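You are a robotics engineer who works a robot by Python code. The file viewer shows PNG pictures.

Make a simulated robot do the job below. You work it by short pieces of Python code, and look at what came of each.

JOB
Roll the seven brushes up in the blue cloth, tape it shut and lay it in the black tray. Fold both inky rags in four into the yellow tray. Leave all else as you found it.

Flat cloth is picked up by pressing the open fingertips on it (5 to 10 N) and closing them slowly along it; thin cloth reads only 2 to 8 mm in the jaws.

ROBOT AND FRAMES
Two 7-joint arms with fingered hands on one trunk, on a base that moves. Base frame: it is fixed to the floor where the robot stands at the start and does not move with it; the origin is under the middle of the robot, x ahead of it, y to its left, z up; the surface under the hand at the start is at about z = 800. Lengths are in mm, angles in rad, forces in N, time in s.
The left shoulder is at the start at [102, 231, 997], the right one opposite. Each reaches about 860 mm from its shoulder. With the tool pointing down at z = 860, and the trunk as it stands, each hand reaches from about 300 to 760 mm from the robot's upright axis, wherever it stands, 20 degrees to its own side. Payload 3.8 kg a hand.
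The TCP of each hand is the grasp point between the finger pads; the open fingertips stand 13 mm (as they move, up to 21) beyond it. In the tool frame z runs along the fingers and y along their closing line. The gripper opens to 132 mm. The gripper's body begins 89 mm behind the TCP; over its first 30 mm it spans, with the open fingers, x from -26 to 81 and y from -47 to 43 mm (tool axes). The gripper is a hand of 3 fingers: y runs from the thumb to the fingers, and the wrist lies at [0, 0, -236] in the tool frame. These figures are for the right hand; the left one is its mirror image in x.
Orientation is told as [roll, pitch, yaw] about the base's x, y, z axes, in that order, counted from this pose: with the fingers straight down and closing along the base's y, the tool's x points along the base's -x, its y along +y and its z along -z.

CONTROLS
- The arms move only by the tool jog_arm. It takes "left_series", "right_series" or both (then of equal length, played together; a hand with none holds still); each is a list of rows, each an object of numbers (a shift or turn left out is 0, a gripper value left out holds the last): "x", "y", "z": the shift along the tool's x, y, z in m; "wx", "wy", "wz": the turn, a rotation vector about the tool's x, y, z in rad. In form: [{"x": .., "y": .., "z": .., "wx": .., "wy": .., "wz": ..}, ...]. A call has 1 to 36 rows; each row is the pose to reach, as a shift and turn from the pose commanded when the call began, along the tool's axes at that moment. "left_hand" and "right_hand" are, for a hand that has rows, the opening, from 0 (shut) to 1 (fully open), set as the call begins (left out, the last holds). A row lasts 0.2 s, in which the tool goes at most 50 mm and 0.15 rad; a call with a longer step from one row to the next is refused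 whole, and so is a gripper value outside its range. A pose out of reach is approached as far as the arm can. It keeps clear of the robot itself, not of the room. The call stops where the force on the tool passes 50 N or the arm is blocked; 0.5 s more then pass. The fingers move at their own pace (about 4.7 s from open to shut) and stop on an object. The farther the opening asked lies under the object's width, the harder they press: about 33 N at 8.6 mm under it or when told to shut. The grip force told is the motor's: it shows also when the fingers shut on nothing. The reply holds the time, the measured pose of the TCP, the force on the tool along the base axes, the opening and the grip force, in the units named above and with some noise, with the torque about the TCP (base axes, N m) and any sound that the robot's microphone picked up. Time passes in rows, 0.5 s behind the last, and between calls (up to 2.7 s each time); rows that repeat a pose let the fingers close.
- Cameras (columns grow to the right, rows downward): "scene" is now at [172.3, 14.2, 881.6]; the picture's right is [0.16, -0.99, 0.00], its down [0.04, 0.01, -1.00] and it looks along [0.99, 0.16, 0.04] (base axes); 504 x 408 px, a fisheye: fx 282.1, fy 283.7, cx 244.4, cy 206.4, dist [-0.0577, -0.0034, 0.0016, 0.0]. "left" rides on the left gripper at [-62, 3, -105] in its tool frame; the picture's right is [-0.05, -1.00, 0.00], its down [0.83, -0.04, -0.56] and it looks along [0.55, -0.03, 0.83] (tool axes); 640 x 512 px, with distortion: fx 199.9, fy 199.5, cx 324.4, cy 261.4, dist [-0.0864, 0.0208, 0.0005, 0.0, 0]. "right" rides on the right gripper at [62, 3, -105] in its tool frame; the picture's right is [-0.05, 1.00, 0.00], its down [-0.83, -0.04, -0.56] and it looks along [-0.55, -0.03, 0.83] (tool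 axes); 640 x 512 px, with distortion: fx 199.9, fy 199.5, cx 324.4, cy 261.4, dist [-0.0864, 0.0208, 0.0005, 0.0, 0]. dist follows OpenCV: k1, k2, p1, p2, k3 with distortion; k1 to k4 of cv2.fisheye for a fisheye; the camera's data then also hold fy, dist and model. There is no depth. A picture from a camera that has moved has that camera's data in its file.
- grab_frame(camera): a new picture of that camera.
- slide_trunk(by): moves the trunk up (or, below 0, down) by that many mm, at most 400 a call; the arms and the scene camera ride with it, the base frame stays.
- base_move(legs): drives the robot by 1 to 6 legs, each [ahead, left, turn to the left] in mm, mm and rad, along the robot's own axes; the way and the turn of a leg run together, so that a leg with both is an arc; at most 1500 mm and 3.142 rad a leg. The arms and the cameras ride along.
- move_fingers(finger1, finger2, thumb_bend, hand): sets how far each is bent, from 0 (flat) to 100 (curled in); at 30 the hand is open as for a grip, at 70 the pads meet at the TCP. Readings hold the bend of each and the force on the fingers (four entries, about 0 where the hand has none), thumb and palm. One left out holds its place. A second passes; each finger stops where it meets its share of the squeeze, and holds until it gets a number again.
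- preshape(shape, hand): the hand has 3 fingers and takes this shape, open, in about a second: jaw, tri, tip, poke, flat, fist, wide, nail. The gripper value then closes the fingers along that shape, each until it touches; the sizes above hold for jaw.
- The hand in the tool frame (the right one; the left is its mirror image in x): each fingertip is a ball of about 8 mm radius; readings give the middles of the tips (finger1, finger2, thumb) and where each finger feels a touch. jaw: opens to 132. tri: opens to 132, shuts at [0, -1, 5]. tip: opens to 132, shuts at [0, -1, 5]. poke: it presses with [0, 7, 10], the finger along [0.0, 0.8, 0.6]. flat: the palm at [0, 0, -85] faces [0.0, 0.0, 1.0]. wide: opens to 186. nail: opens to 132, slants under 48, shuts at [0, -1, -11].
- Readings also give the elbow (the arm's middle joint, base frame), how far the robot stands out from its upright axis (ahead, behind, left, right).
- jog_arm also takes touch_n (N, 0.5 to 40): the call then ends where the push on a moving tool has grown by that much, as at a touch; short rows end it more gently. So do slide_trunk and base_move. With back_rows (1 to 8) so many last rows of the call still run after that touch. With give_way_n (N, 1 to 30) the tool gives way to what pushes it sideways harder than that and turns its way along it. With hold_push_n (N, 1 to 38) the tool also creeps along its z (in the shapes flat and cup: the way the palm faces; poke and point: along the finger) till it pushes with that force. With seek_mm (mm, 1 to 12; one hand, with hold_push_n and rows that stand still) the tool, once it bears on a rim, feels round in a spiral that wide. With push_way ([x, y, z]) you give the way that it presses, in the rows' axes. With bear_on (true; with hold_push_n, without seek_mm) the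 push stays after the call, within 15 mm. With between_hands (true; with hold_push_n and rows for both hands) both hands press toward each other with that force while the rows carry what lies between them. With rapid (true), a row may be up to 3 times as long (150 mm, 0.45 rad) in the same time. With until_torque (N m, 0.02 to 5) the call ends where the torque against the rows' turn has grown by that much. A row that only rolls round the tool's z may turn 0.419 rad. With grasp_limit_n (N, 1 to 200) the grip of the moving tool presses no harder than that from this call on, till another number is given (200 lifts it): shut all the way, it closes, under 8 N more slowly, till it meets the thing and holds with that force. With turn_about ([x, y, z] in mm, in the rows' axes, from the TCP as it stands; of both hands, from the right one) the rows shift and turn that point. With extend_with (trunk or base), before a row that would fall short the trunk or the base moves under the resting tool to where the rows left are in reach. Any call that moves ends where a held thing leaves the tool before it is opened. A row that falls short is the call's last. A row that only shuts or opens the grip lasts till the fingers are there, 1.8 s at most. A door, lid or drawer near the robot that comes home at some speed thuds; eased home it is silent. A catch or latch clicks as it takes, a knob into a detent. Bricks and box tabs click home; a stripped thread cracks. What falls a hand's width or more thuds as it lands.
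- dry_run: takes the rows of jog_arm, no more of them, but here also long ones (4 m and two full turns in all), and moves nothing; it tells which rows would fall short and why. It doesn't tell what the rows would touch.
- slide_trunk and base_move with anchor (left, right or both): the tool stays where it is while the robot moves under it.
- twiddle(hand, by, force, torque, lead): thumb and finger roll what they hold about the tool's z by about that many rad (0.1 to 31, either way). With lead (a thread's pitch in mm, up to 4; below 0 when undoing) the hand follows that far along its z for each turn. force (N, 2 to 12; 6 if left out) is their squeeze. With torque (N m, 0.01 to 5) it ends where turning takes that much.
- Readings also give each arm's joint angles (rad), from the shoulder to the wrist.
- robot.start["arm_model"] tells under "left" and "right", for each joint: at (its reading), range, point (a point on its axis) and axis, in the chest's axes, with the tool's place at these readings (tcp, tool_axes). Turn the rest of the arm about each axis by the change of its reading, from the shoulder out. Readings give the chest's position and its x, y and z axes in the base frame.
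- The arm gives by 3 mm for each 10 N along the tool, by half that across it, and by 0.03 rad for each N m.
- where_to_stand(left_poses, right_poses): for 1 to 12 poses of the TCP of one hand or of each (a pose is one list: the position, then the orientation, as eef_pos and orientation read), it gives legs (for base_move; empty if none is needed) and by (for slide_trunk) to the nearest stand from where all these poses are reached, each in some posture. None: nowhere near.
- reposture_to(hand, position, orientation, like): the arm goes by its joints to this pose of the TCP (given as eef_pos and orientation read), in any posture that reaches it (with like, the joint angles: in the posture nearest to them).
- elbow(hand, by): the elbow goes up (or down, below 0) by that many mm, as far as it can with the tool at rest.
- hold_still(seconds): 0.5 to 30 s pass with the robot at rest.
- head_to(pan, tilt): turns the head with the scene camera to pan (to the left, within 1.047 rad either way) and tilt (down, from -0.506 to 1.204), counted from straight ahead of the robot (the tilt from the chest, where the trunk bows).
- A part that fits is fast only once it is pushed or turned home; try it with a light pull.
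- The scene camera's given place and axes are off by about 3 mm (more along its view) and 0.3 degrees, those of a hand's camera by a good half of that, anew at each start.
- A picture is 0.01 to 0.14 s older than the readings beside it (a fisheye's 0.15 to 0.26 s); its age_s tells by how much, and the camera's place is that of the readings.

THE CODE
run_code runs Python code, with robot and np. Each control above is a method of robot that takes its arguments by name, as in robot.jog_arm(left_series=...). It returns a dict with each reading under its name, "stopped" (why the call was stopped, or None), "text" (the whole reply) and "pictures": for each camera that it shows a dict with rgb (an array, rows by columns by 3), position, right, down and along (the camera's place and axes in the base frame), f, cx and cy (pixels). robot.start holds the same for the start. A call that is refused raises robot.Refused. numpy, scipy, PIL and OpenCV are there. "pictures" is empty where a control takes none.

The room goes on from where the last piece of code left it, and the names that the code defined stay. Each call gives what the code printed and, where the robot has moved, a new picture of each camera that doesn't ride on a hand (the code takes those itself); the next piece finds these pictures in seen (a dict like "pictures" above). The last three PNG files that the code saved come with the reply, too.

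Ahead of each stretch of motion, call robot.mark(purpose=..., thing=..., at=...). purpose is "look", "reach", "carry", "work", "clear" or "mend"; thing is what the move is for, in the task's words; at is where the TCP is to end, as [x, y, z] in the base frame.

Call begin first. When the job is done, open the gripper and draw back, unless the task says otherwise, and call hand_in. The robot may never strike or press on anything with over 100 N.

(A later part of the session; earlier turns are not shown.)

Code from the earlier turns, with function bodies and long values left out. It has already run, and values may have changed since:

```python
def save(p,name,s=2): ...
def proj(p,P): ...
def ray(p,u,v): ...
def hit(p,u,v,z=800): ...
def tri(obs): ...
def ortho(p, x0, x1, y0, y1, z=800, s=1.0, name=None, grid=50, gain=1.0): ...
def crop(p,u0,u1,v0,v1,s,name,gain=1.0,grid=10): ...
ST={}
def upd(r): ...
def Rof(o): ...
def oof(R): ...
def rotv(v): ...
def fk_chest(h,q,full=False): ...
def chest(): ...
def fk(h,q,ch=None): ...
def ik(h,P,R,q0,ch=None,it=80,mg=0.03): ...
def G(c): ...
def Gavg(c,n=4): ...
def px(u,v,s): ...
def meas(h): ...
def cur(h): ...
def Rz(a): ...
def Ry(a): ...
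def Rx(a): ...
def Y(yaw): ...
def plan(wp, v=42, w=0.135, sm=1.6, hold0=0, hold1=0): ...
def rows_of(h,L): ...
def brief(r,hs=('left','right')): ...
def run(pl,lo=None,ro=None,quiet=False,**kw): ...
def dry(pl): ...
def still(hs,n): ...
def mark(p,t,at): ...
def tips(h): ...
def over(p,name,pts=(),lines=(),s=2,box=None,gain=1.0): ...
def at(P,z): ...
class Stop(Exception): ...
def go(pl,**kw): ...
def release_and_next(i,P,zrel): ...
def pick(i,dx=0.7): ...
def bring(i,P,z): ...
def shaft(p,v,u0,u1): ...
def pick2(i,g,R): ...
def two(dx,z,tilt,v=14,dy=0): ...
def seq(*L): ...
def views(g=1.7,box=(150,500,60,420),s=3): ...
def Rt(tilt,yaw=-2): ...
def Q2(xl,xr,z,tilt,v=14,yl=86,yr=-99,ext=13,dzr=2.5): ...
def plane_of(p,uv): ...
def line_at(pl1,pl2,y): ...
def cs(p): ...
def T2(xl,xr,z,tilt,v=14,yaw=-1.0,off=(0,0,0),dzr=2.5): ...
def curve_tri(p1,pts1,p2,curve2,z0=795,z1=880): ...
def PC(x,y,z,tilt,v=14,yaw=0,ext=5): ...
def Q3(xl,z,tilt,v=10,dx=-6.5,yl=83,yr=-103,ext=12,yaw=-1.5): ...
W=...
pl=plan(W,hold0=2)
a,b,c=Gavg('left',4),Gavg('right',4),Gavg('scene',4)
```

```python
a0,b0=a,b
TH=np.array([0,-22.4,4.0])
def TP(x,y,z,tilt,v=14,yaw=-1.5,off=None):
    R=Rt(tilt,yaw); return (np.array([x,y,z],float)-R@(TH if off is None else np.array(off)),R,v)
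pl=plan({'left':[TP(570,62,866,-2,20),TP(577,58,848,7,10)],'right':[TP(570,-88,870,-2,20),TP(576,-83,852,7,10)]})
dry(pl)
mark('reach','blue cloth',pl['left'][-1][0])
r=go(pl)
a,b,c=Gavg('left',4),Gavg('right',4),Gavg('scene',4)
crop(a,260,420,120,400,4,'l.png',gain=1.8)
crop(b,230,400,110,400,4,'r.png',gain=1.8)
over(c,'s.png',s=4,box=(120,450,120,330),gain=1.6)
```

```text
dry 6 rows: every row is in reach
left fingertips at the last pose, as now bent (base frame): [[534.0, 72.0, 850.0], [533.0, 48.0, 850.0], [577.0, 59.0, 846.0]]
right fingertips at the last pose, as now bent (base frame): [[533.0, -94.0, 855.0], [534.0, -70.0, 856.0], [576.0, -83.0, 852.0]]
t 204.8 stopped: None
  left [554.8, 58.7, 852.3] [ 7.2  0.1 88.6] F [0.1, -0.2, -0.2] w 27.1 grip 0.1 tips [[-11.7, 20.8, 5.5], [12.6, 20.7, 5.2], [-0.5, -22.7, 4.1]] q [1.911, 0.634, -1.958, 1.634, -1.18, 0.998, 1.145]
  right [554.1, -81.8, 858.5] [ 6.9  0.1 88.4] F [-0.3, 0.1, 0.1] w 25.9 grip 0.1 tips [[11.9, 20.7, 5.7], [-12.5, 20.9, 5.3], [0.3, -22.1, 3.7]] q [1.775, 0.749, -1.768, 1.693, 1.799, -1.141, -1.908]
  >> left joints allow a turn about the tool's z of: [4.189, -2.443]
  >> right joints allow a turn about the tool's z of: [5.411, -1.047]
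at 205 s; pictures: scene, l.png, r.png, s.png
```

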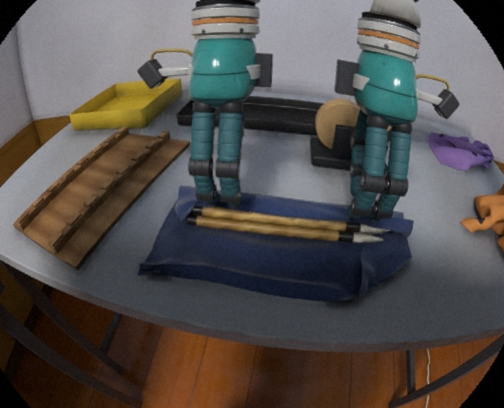

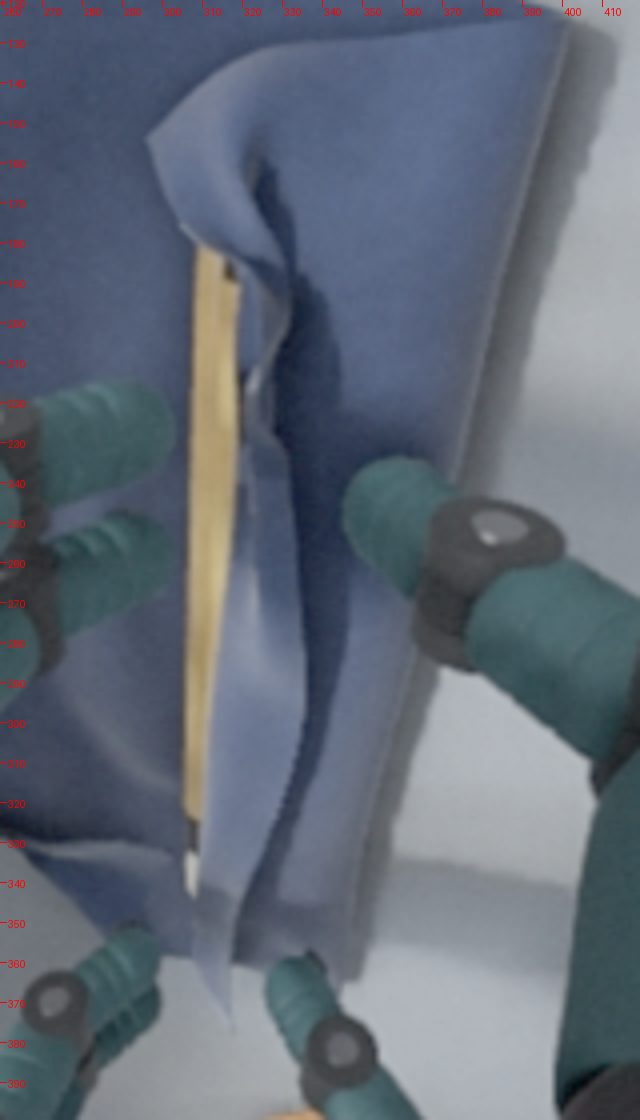

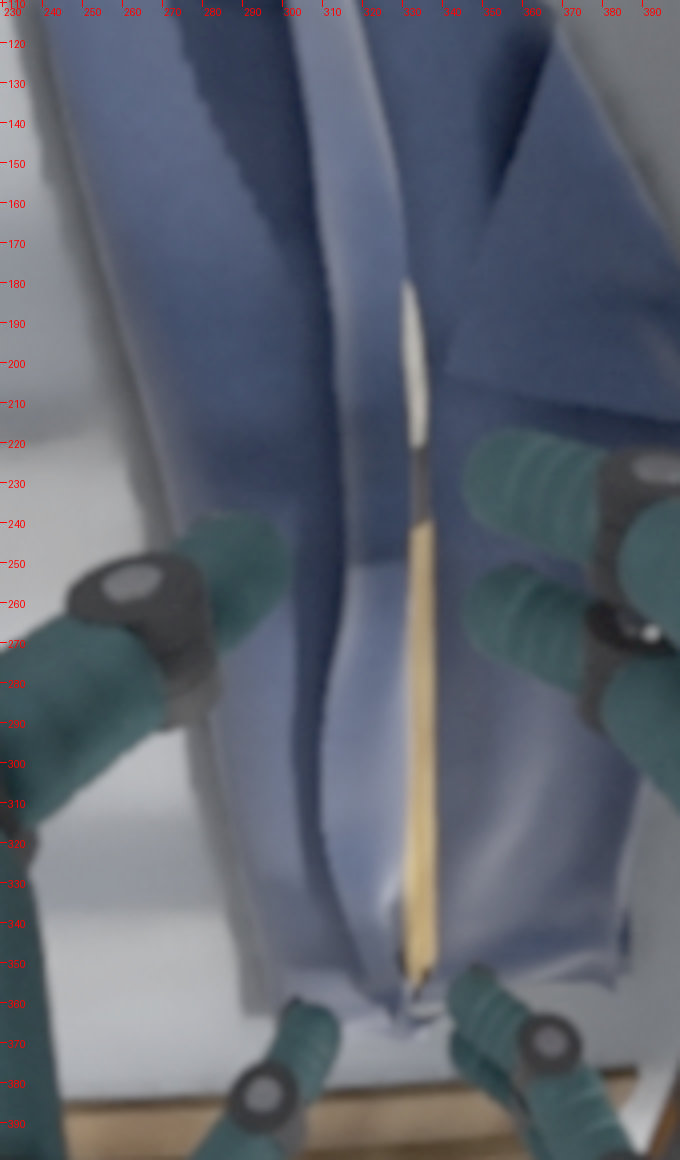

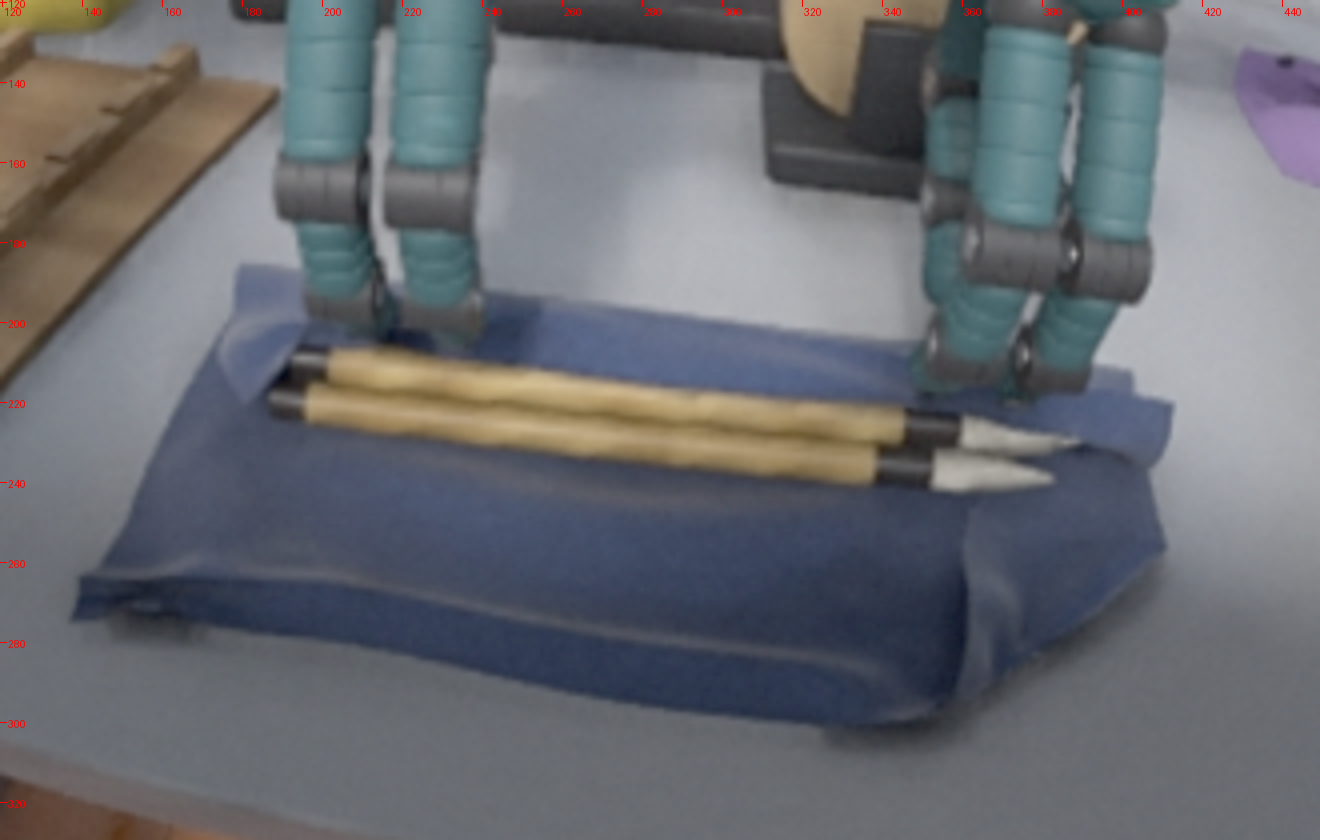

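```python
A1=[(328,217.5),(332.5,235),(334.5,260),(336.2,290),(334.5,307.5),(327.5,330),(320,347.5)]
A0=[(330,207.5),(332.5,230),(336.2,260),(335.7,282.5),(331.2,302.5),(323.7,327.5),(318.7,345),(318.2,360)]
B1=[(308.7,160),(313.7,197.5),(316.2,235),(316.2,260),(311.2,285),(310,310),(313,330)]
B0=[(305,147.5),(307.5,180),(312,215),(311.5,250),(310.5,285),(312.5,317.5),(320,342.5)]
print(curve_tri(a,A1,a0,A0)); print(curve_tri(b,B1,b0,B0))
# rear outline of bottom rear brush
print(curve_tri(a,[(308.2,185),(306.5,240),(305.7,300)],a0,[(301,190),(300.3,250),(300,320)]))
print(curve_tri(b,[(337.8,245),(339,300),(339.2,345)],b0,[(342,245),(342.3,300),(341.5,343)]))
```

```text
[[ 5.548e+02  7.210e+01  8.330e+02  1.000e-01]
 [ 5.582e+02  5.850e+01  8.305e+02  0.000e+00]
 [ 5.608e+02  3.910e+01  8.325e+02  1.000e-01]
 [ 5.638e+02  8.000e+00  8.305e+02  1.000e-01]
 [ 5.635e+02 -1.670e+01  8.270e+02  1.000e-01]
 [ 5.583e+02 -5.170e+01  8.262e+02  0.000e+00]
 [ 5.512e+02 -8.140e+01  8.285e+02  0.000e+00]]
[[ 5.566e+02 -1.298e+02  8.328e+02  0.000e+00]
 [ 5.560e+02 -1.071e+02  8.332e+02  1.000e-01]
 [ 5.573e+02 -8.220e+01  8.378e+02  1.000e-01]
 [ 5.594e+02 -6.270e+01  8.395e+02  2.000e-01]
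 [ 5.660e+02 -3.490e+01  8.340e+02  1.000e-01]
 [ 5.708e+02 -1.700e+00  8.308e+02  1.000e-01]
 [ 5.712e+02  2.440e+01  8.340e+02  0.000e+00]]
[[ 5.360e+02  8.550e+01  8.035e+02  1.000e-01]
 [ 5.338e+02  3.850e+01  8.038e+02  1.000e-01]
 [ 5.310e+02 -3.600e+01  8.025e+02  0.000e+00]]
[[ 5.380e+02 -5.550e+01  8.088e+02  1.000e-01]
 [ 5.395e+02  1.280e+01  8.088e+02  0.000e+00]
 [ 5.423e+02  9.520e+01  8.098e+02  1.000e-01]]
at 205 s; pictures: none, as the robot has not moved
```

```python
L=[(574,836.5),(560,835),(548,835),(537,832.5),(530,826.5),(520,828),(512,845)]
Rr=[(574,840.5),(562,839),(551,839),(540,836.5),(533,830.5),(523,832),(515,849)]
pl=plan({'left':[TP(x,55,z,7,7) for x,z in L],'right':[TP(x,-80,z,7,7) for x,z in Rr]},sm=1.2)
mark('work','blue cloth',pl['left'][-1][0])
r=go(pl)
a,b,c=Gavg('left',4),Gavg('right',4),Gavg('scene',4)
crop(a,220,480,100,400,4,'l.png',gain=1.8)
crop(b,180,440,90,400,4,'r.png',gain=1.8)
over(c,'s.png',s=4,box=(120,450,120,330),gain=1.6)
```

```text
t 207.9 stopped: None
  left [490.5, 56.7, 849.3] [ 7.2  0.  88.7] F [-0.4, -0.3, -0.2] w 27.1 grip 0.2 tips [[-11.7, 20.8, 5.5], [12.6, 20.7, 5.2], [-0.5, -22.7, 4.1]] q [1.957, 0.651, -2.0, 1.88, -1.286, 0.899, 1.377]
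  right [493.2, -79.5, 855.6] [ 6.9  0.1 88.4] F [-0.3, 0.1, -0.1] w 25.9 grip 0.0 tips [[11.9, 20.7, 5.7], [-12.5, 20.9, 5.3], [0.3, -22.1, 3.7]] q [1.805, 0.78, -1.819, 1.927, 1.717, -1.065, -1.698]
  >> left joints allow a turn about the tool's z of: [4.363, -2.269]
  >> right joints allow a turn about the tool's z of: [5.236, -1.222]
at 210 s; pictures: scene, l.png, r.png, s.png
```

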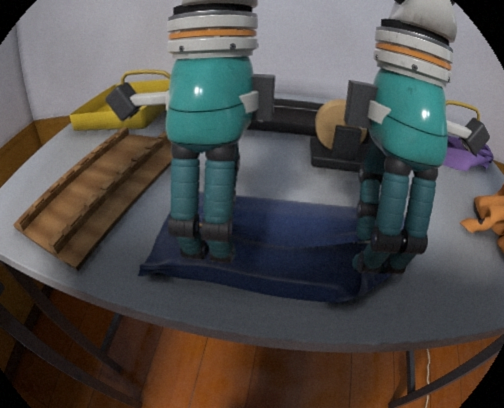

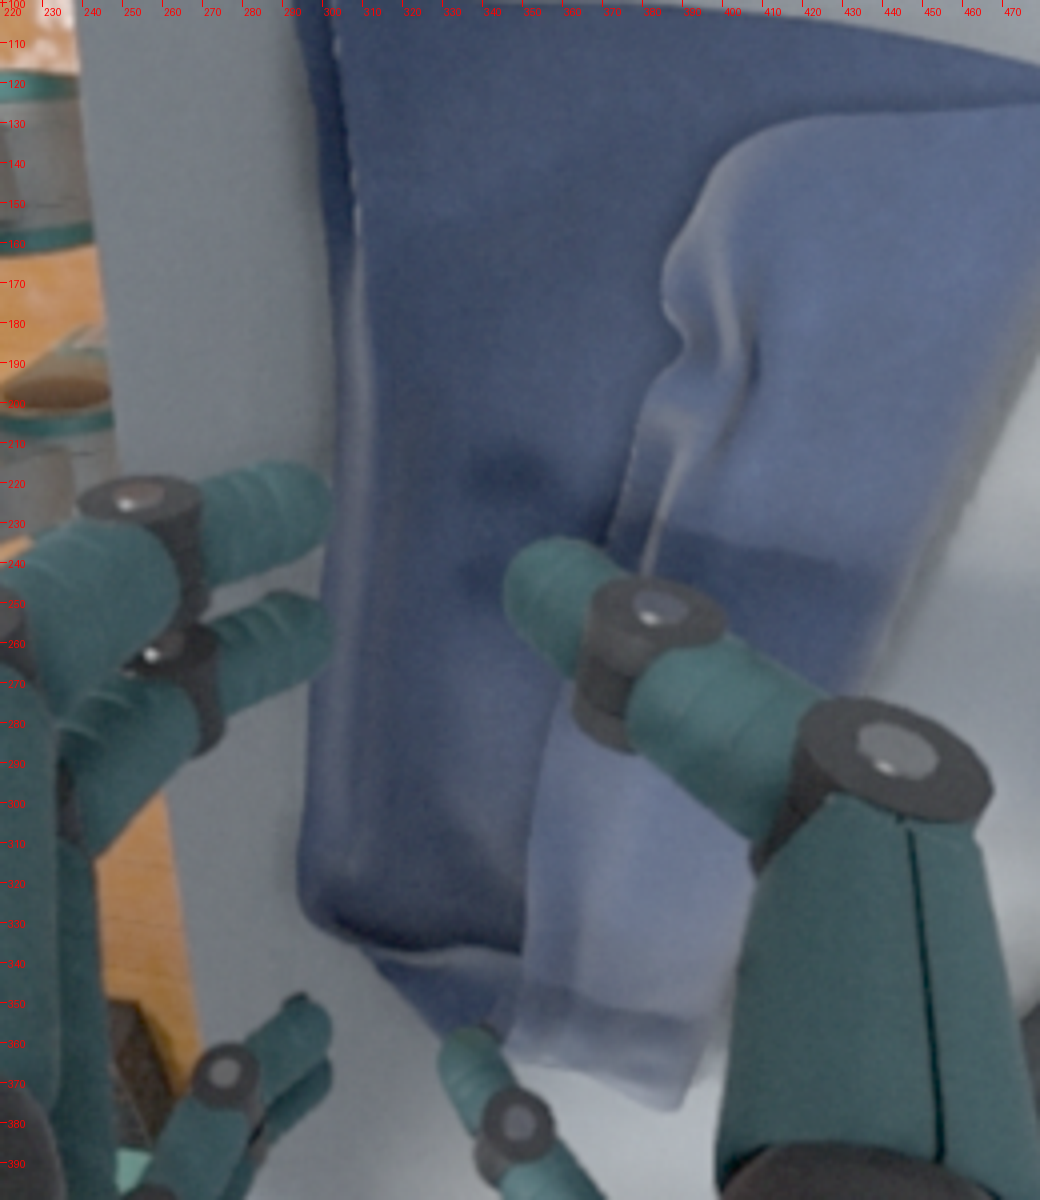

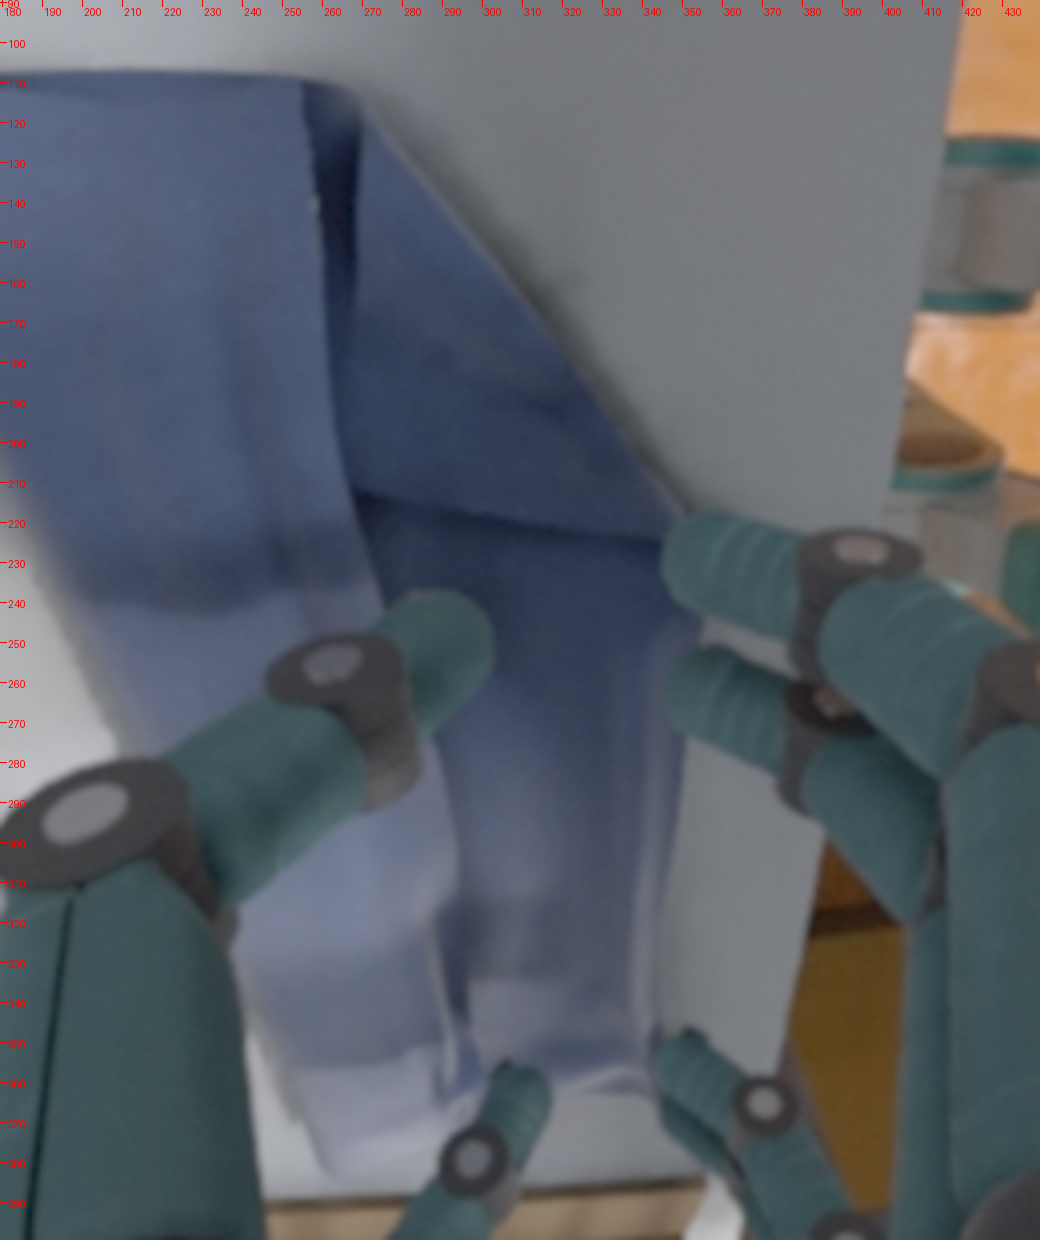

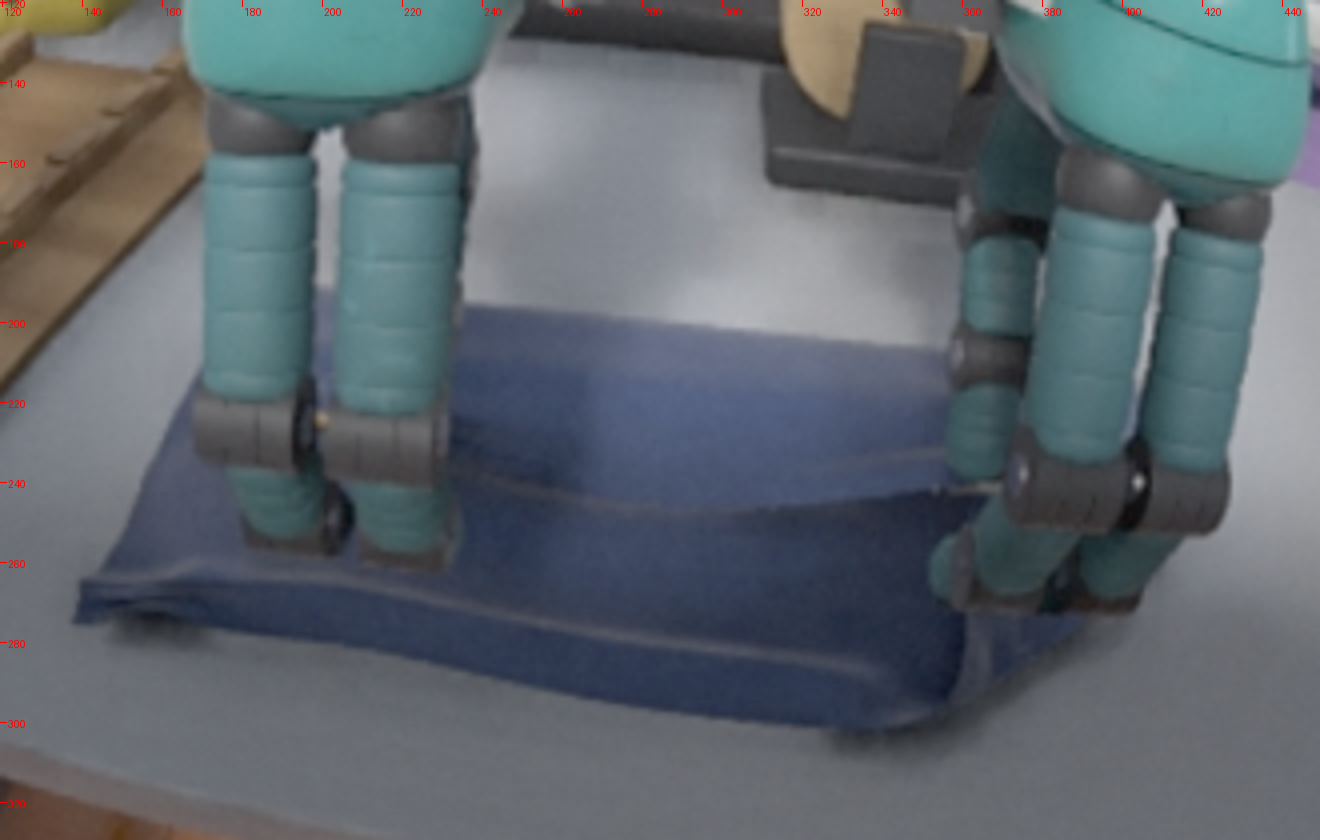

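```python
ortho(b,420,620,-190,20,z=808,s=5,name='r.png',grid=20,gain=2.1)
ortho(a,420,620,-60,160,z=804,s=5,name='l.png',grid=20,gain=2.1)
crop(c,310,420,220,315,10,'s.png',gain=2.2)
```

```text
at 210 s; pictures: r.png, l.png, s.png
```

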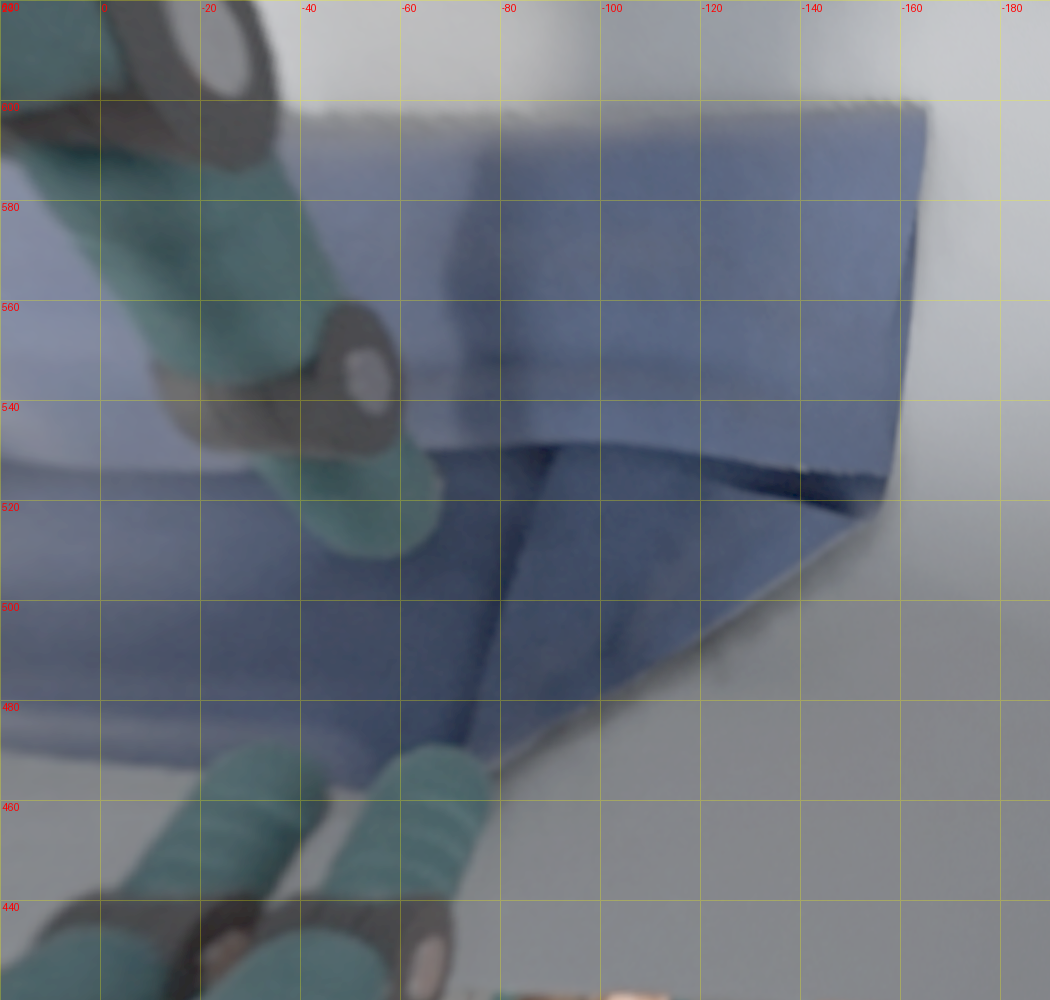

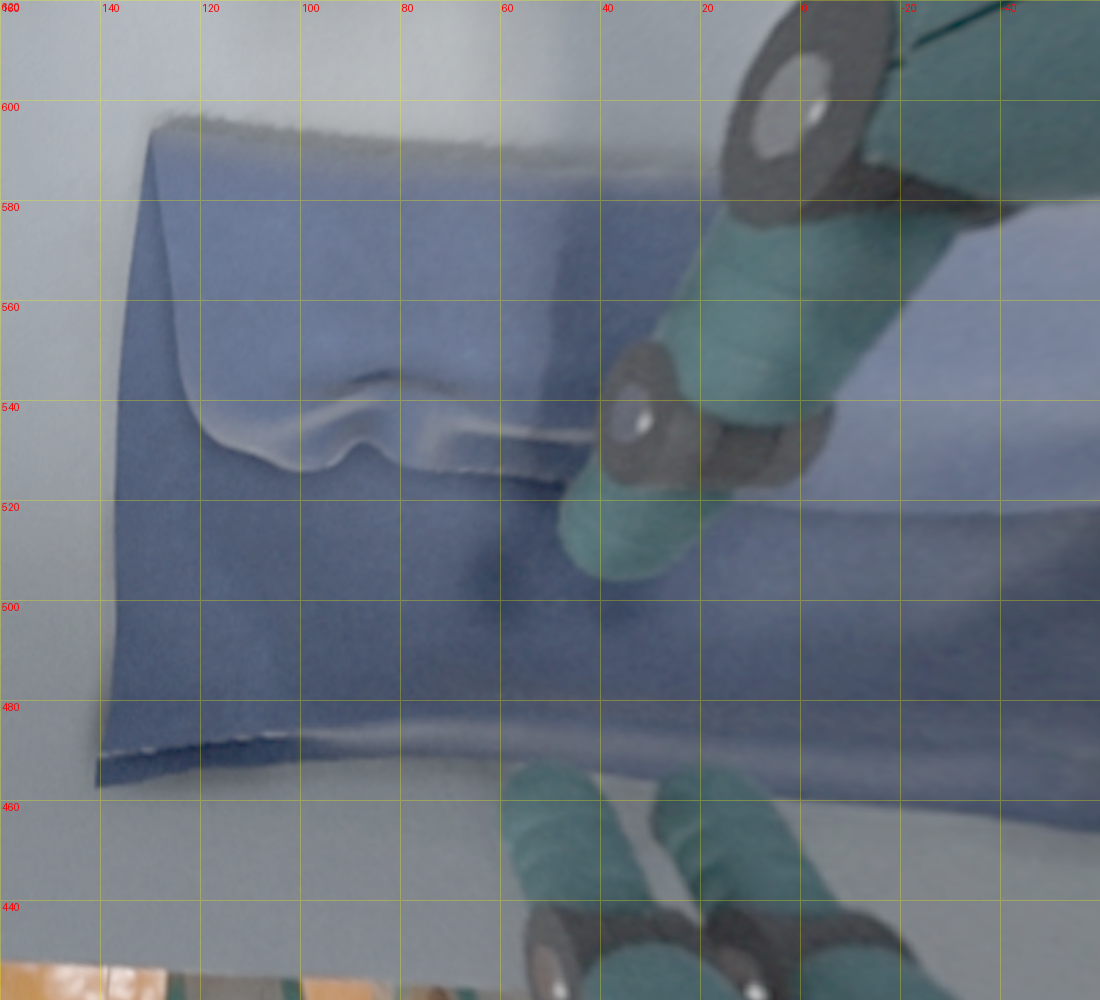

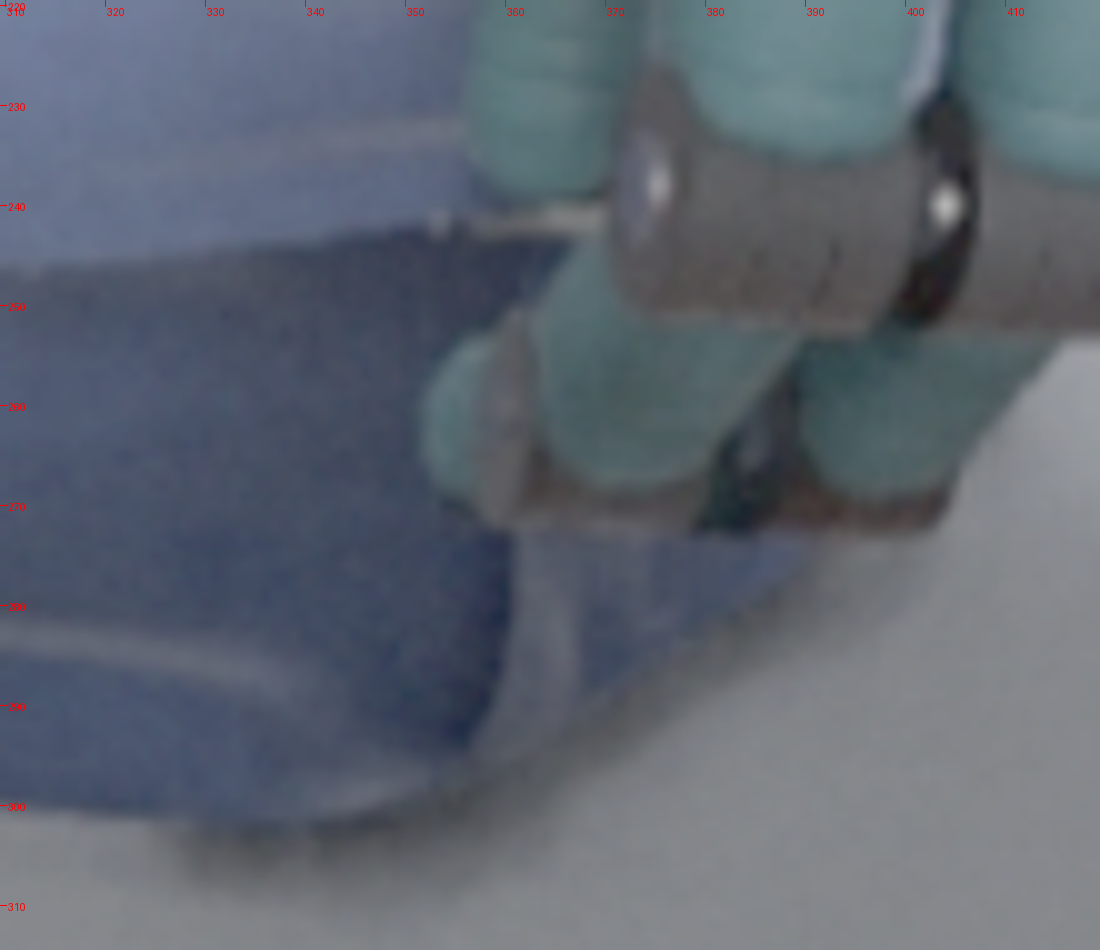

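```python
crop(a,280,370,300,380,12,'l.png',gain=2.3)
crop(b,250,370,180,260,9,'r.png',gain=2.3)
for P in [(464,-77,802),(464,-77,812),(494,-82,802),(494,-82,812),(520,-90,802),(520,-90,812)]: print(P,proj(a,P).round(1))
```

```text
(464, -77, 802) [[303.6 324.9]]
(464, -77, 812) [[301.8 331.8]]
(494, -82, 802) [[328.3 330.7]]
(494, -82, 812) [[327.4 337.7]]
(520, -90, 802) [[349.3 337.3]]
(520, -90, 812) [[349.1 344.5]]
at 210 s; pictures: l.png, r.png
```

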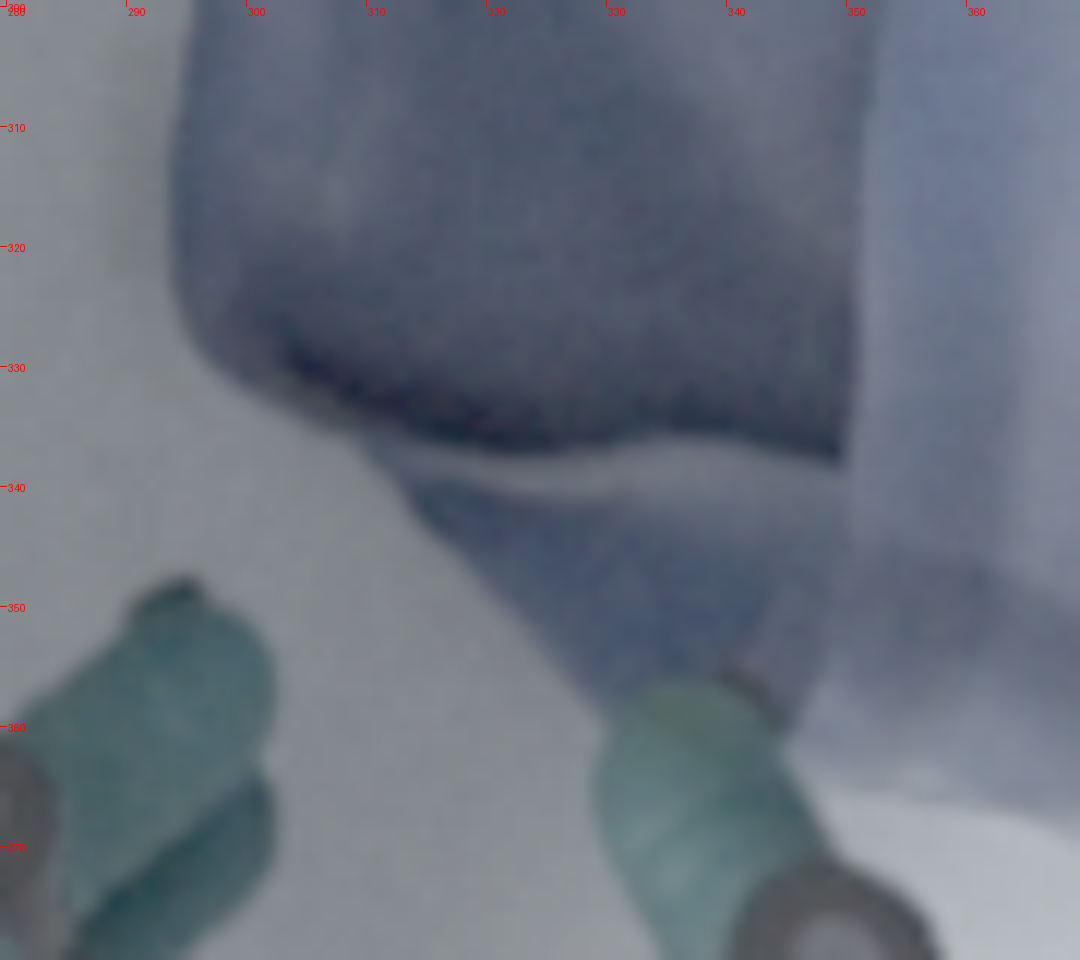

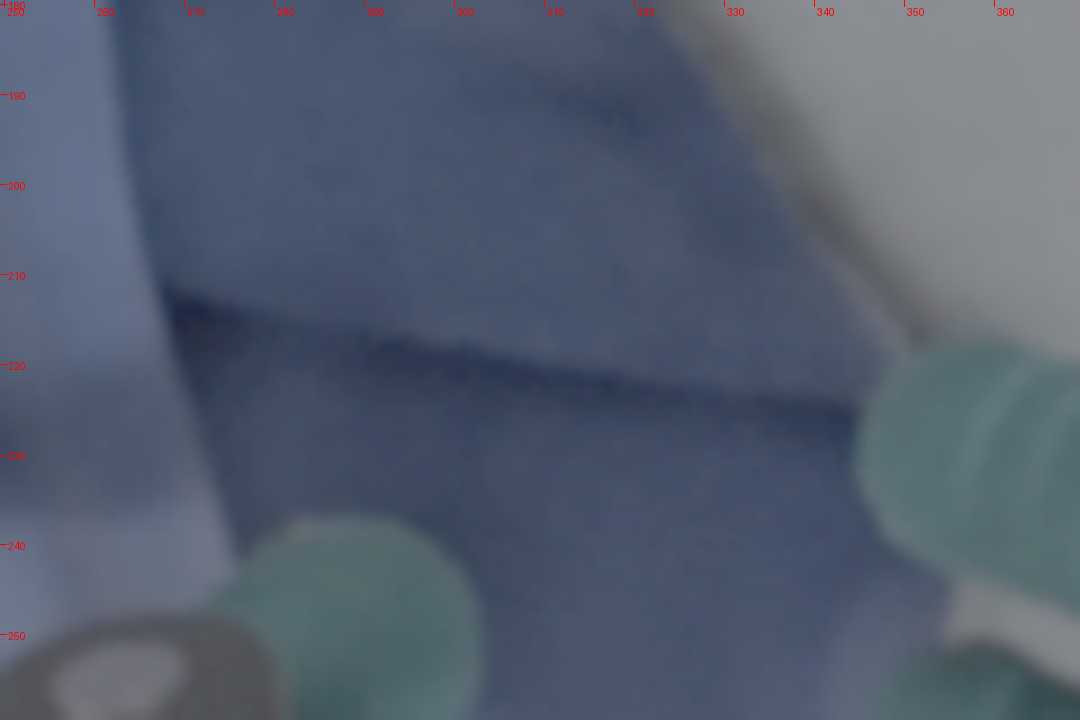

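```python
o=(0,-33.7,4)
pl=plan({'right':[TP(506,-68,828,4,10,off=o),TP(506,-67,814.5,4,6,off=o),TP(504,-92,814.5,4,8,off=o),TP(487,-118,815,5,11,off=o),TP(464,-139,816,6,12,off=o),TP(446,-152,818,6,12,off=o),TP(446,-146,846,4,16,off=o)]},sm=1.3)
dry(pl)
mark('mend','blue cloth',pl['right'][-1][0])
r=go(pl,ro=50)
a,b,c=Gavg('left',4),Gavg('right',4),Gavg('scene',4)
ortho(b,400,620,-210,20,z=806,s=4.5,name='r.png',grid=20,gain=2.1)
crop(a,240,440,220,400,5,'l.png',gain=1.9)
over(c,'s.png',s=4,box=(120,470,140,350),gain=1.8)
```

```text
dry 19 rows: every row is in reach
right fingertips at the last pose, as now bent (base frame): [[391.0, -156.0, 847.0], [392.0, -132.0, 848.0], [435.0, -146.0, 846.0]]
t 213.7 stopped: None
  right [412.5, -145.2, 851.9] [ 3.9 -0.2 88.5] F [-0.2, 0.1, -0.1] w 49.6 grip 0.1 tips [[12.1, 33.2, 6.6], [-12.1, 32.5, 4.5], [0.9, -34.1, 4.1]] q [1.806, 0.995, -1.932, 2.339, 1.421, -1.0, -1.429]
  >> right joints allow a turn about the tool's z of: [4.363, -1.571]
at 214 s; pictures: scene, r.png, l.png, s.png
```

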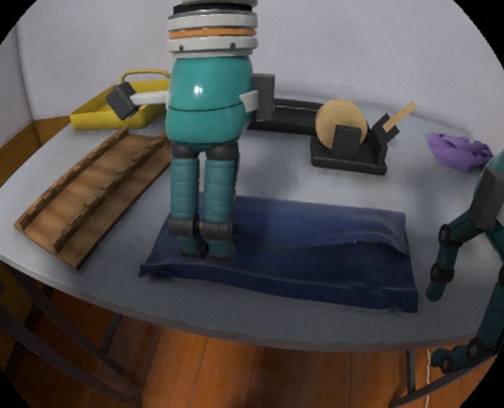

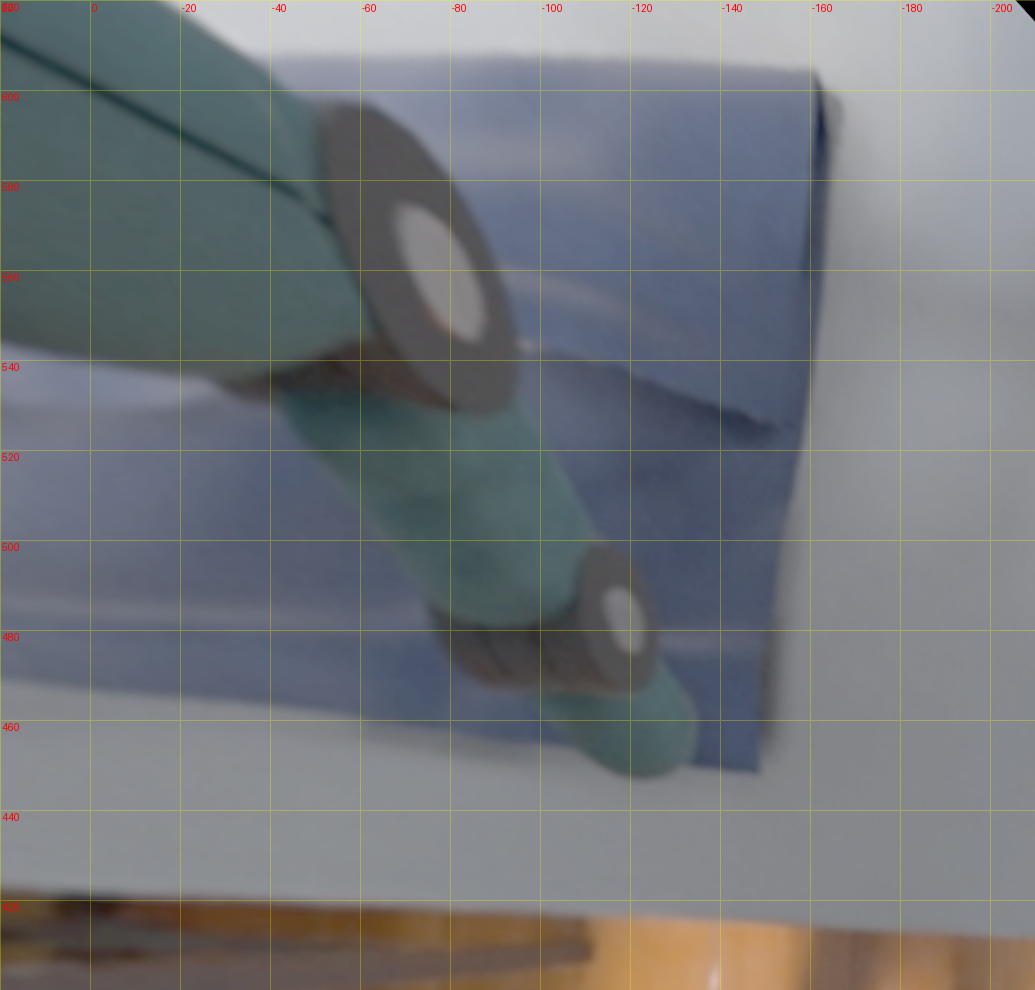

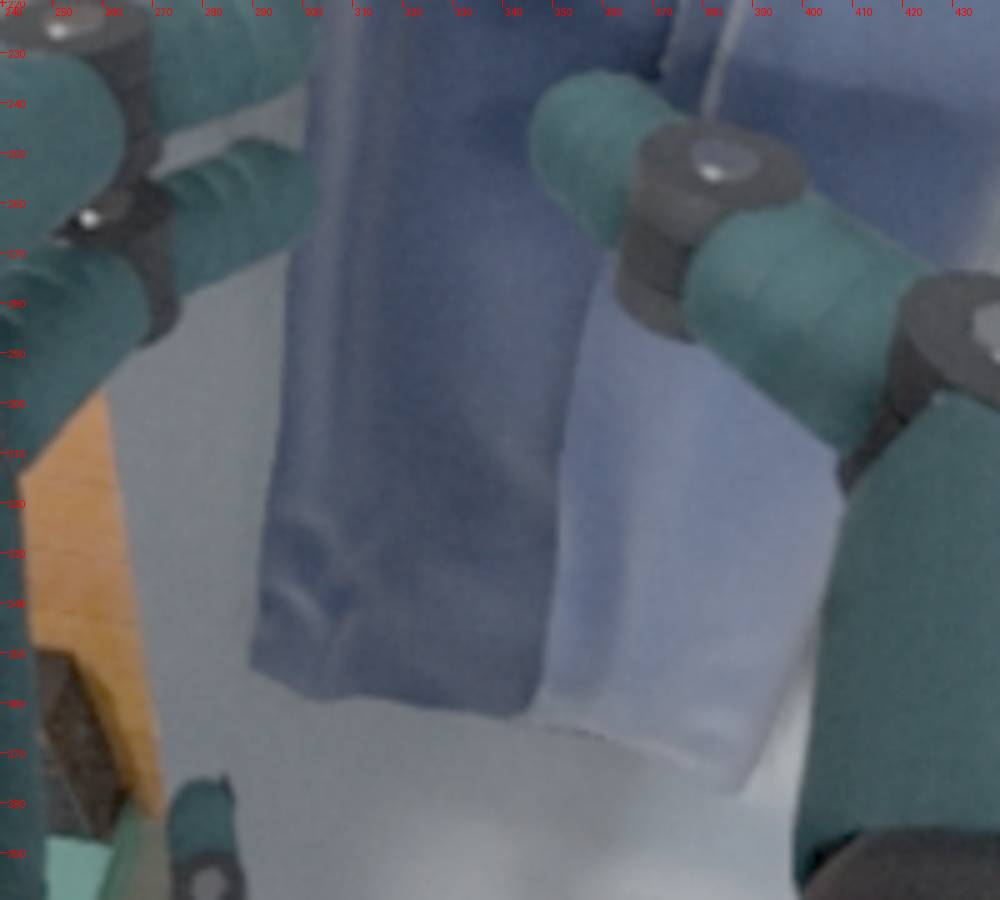

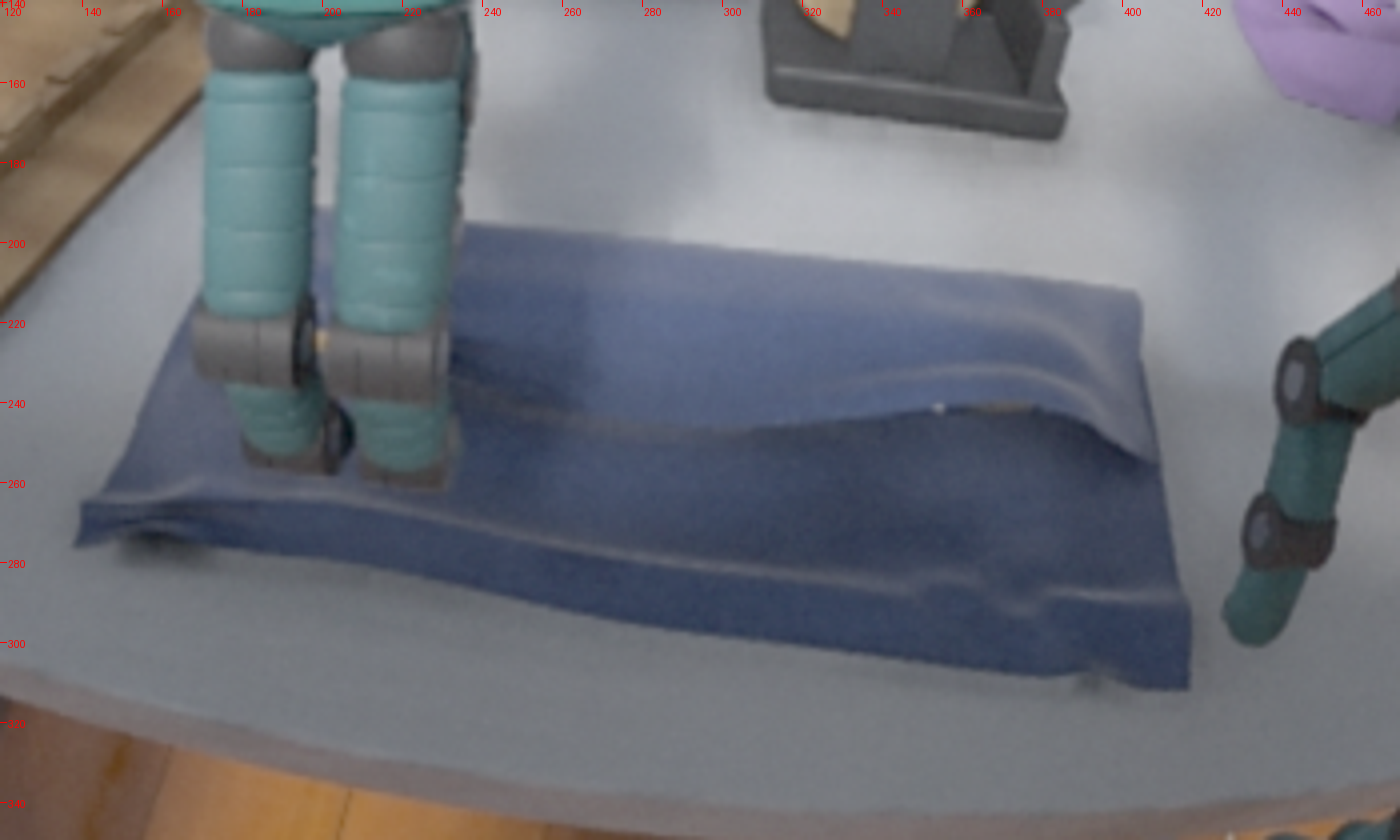

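```python
Rn=Rt(0,-3)
pl=plan({'left':[((478,82,838),Rn,14),((475.5,85,822),Rn,8)],'right':[((462,-104,844),Rn,22),((469.5,-101,826),Rn,8)]})
dry(pl)
mark('reach','blue cloth',(475.5,85,813))
r=go(pl,lo=26,ro=26)
a,b,c=Gavg('left',3),Gavg('right',3),Gavg('scene',3)
TL=tips('left');TR=tips('right')
over(a,'l.png',pts=[at(t,801) for t in TL],s=4,box=(220,460,100,380),gain=2.0)
over(b,'r.png',pts=[at(t,805) for t in TR],s=4,box=(180,440,100,380),gain=2.0)
over(c,'s.png',s=4,box=(120,470,140,350),gain=1.8)
```

```text
dry 8 rows: every row is in reach
left fingertips at the last pose, as now bent (base frame): [[455.0, 99.0, 815.0], [454.0, 75.0, 815.0], [497.0, 85.0, 816.0]]
right fingertips at the last pose, as now bent (base frame): [[437.0, -111.0, 819.0], [438.0, -87.0, 820.0], [504.0, -103.0, 822.0]]
t 215.7 stopped: None
  left [475.5, 85.8, 819.7] [ 0.2  0.2 87.1] F [-0.4, -0.3, 0.1] w 27.1 grip 0.0 tips [[-11.7, 20.8, 5.5], [12.6, 20.7, 5.2], [-0.5, -22.7, 4.1]] q [1.983, 0.665, -2.142, 2.051, -1.616, 0.744, 1.644]
  right [470.7, -101.2, 825.5] [ 0.   0.1 87. ] F [-0.2, 0.0, 0.0] w 26.8 grip 0.1 tips [[12.4, 22.1, 5.3], [-13.0, 21.6, 4.7], [0.2, -22.2, 4.4]] q [1.785, 0.813, -1.911, 2.108, 1.414, -0.984, -1.419]
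  >> left joints allow a turn about the tool's z of: [4.538, -1.396]
  >> right joints allow a turn about the tool's z of: [4.538, -1.571]
at 216 s; pictures: scene, l.png, r.png, s.png
```

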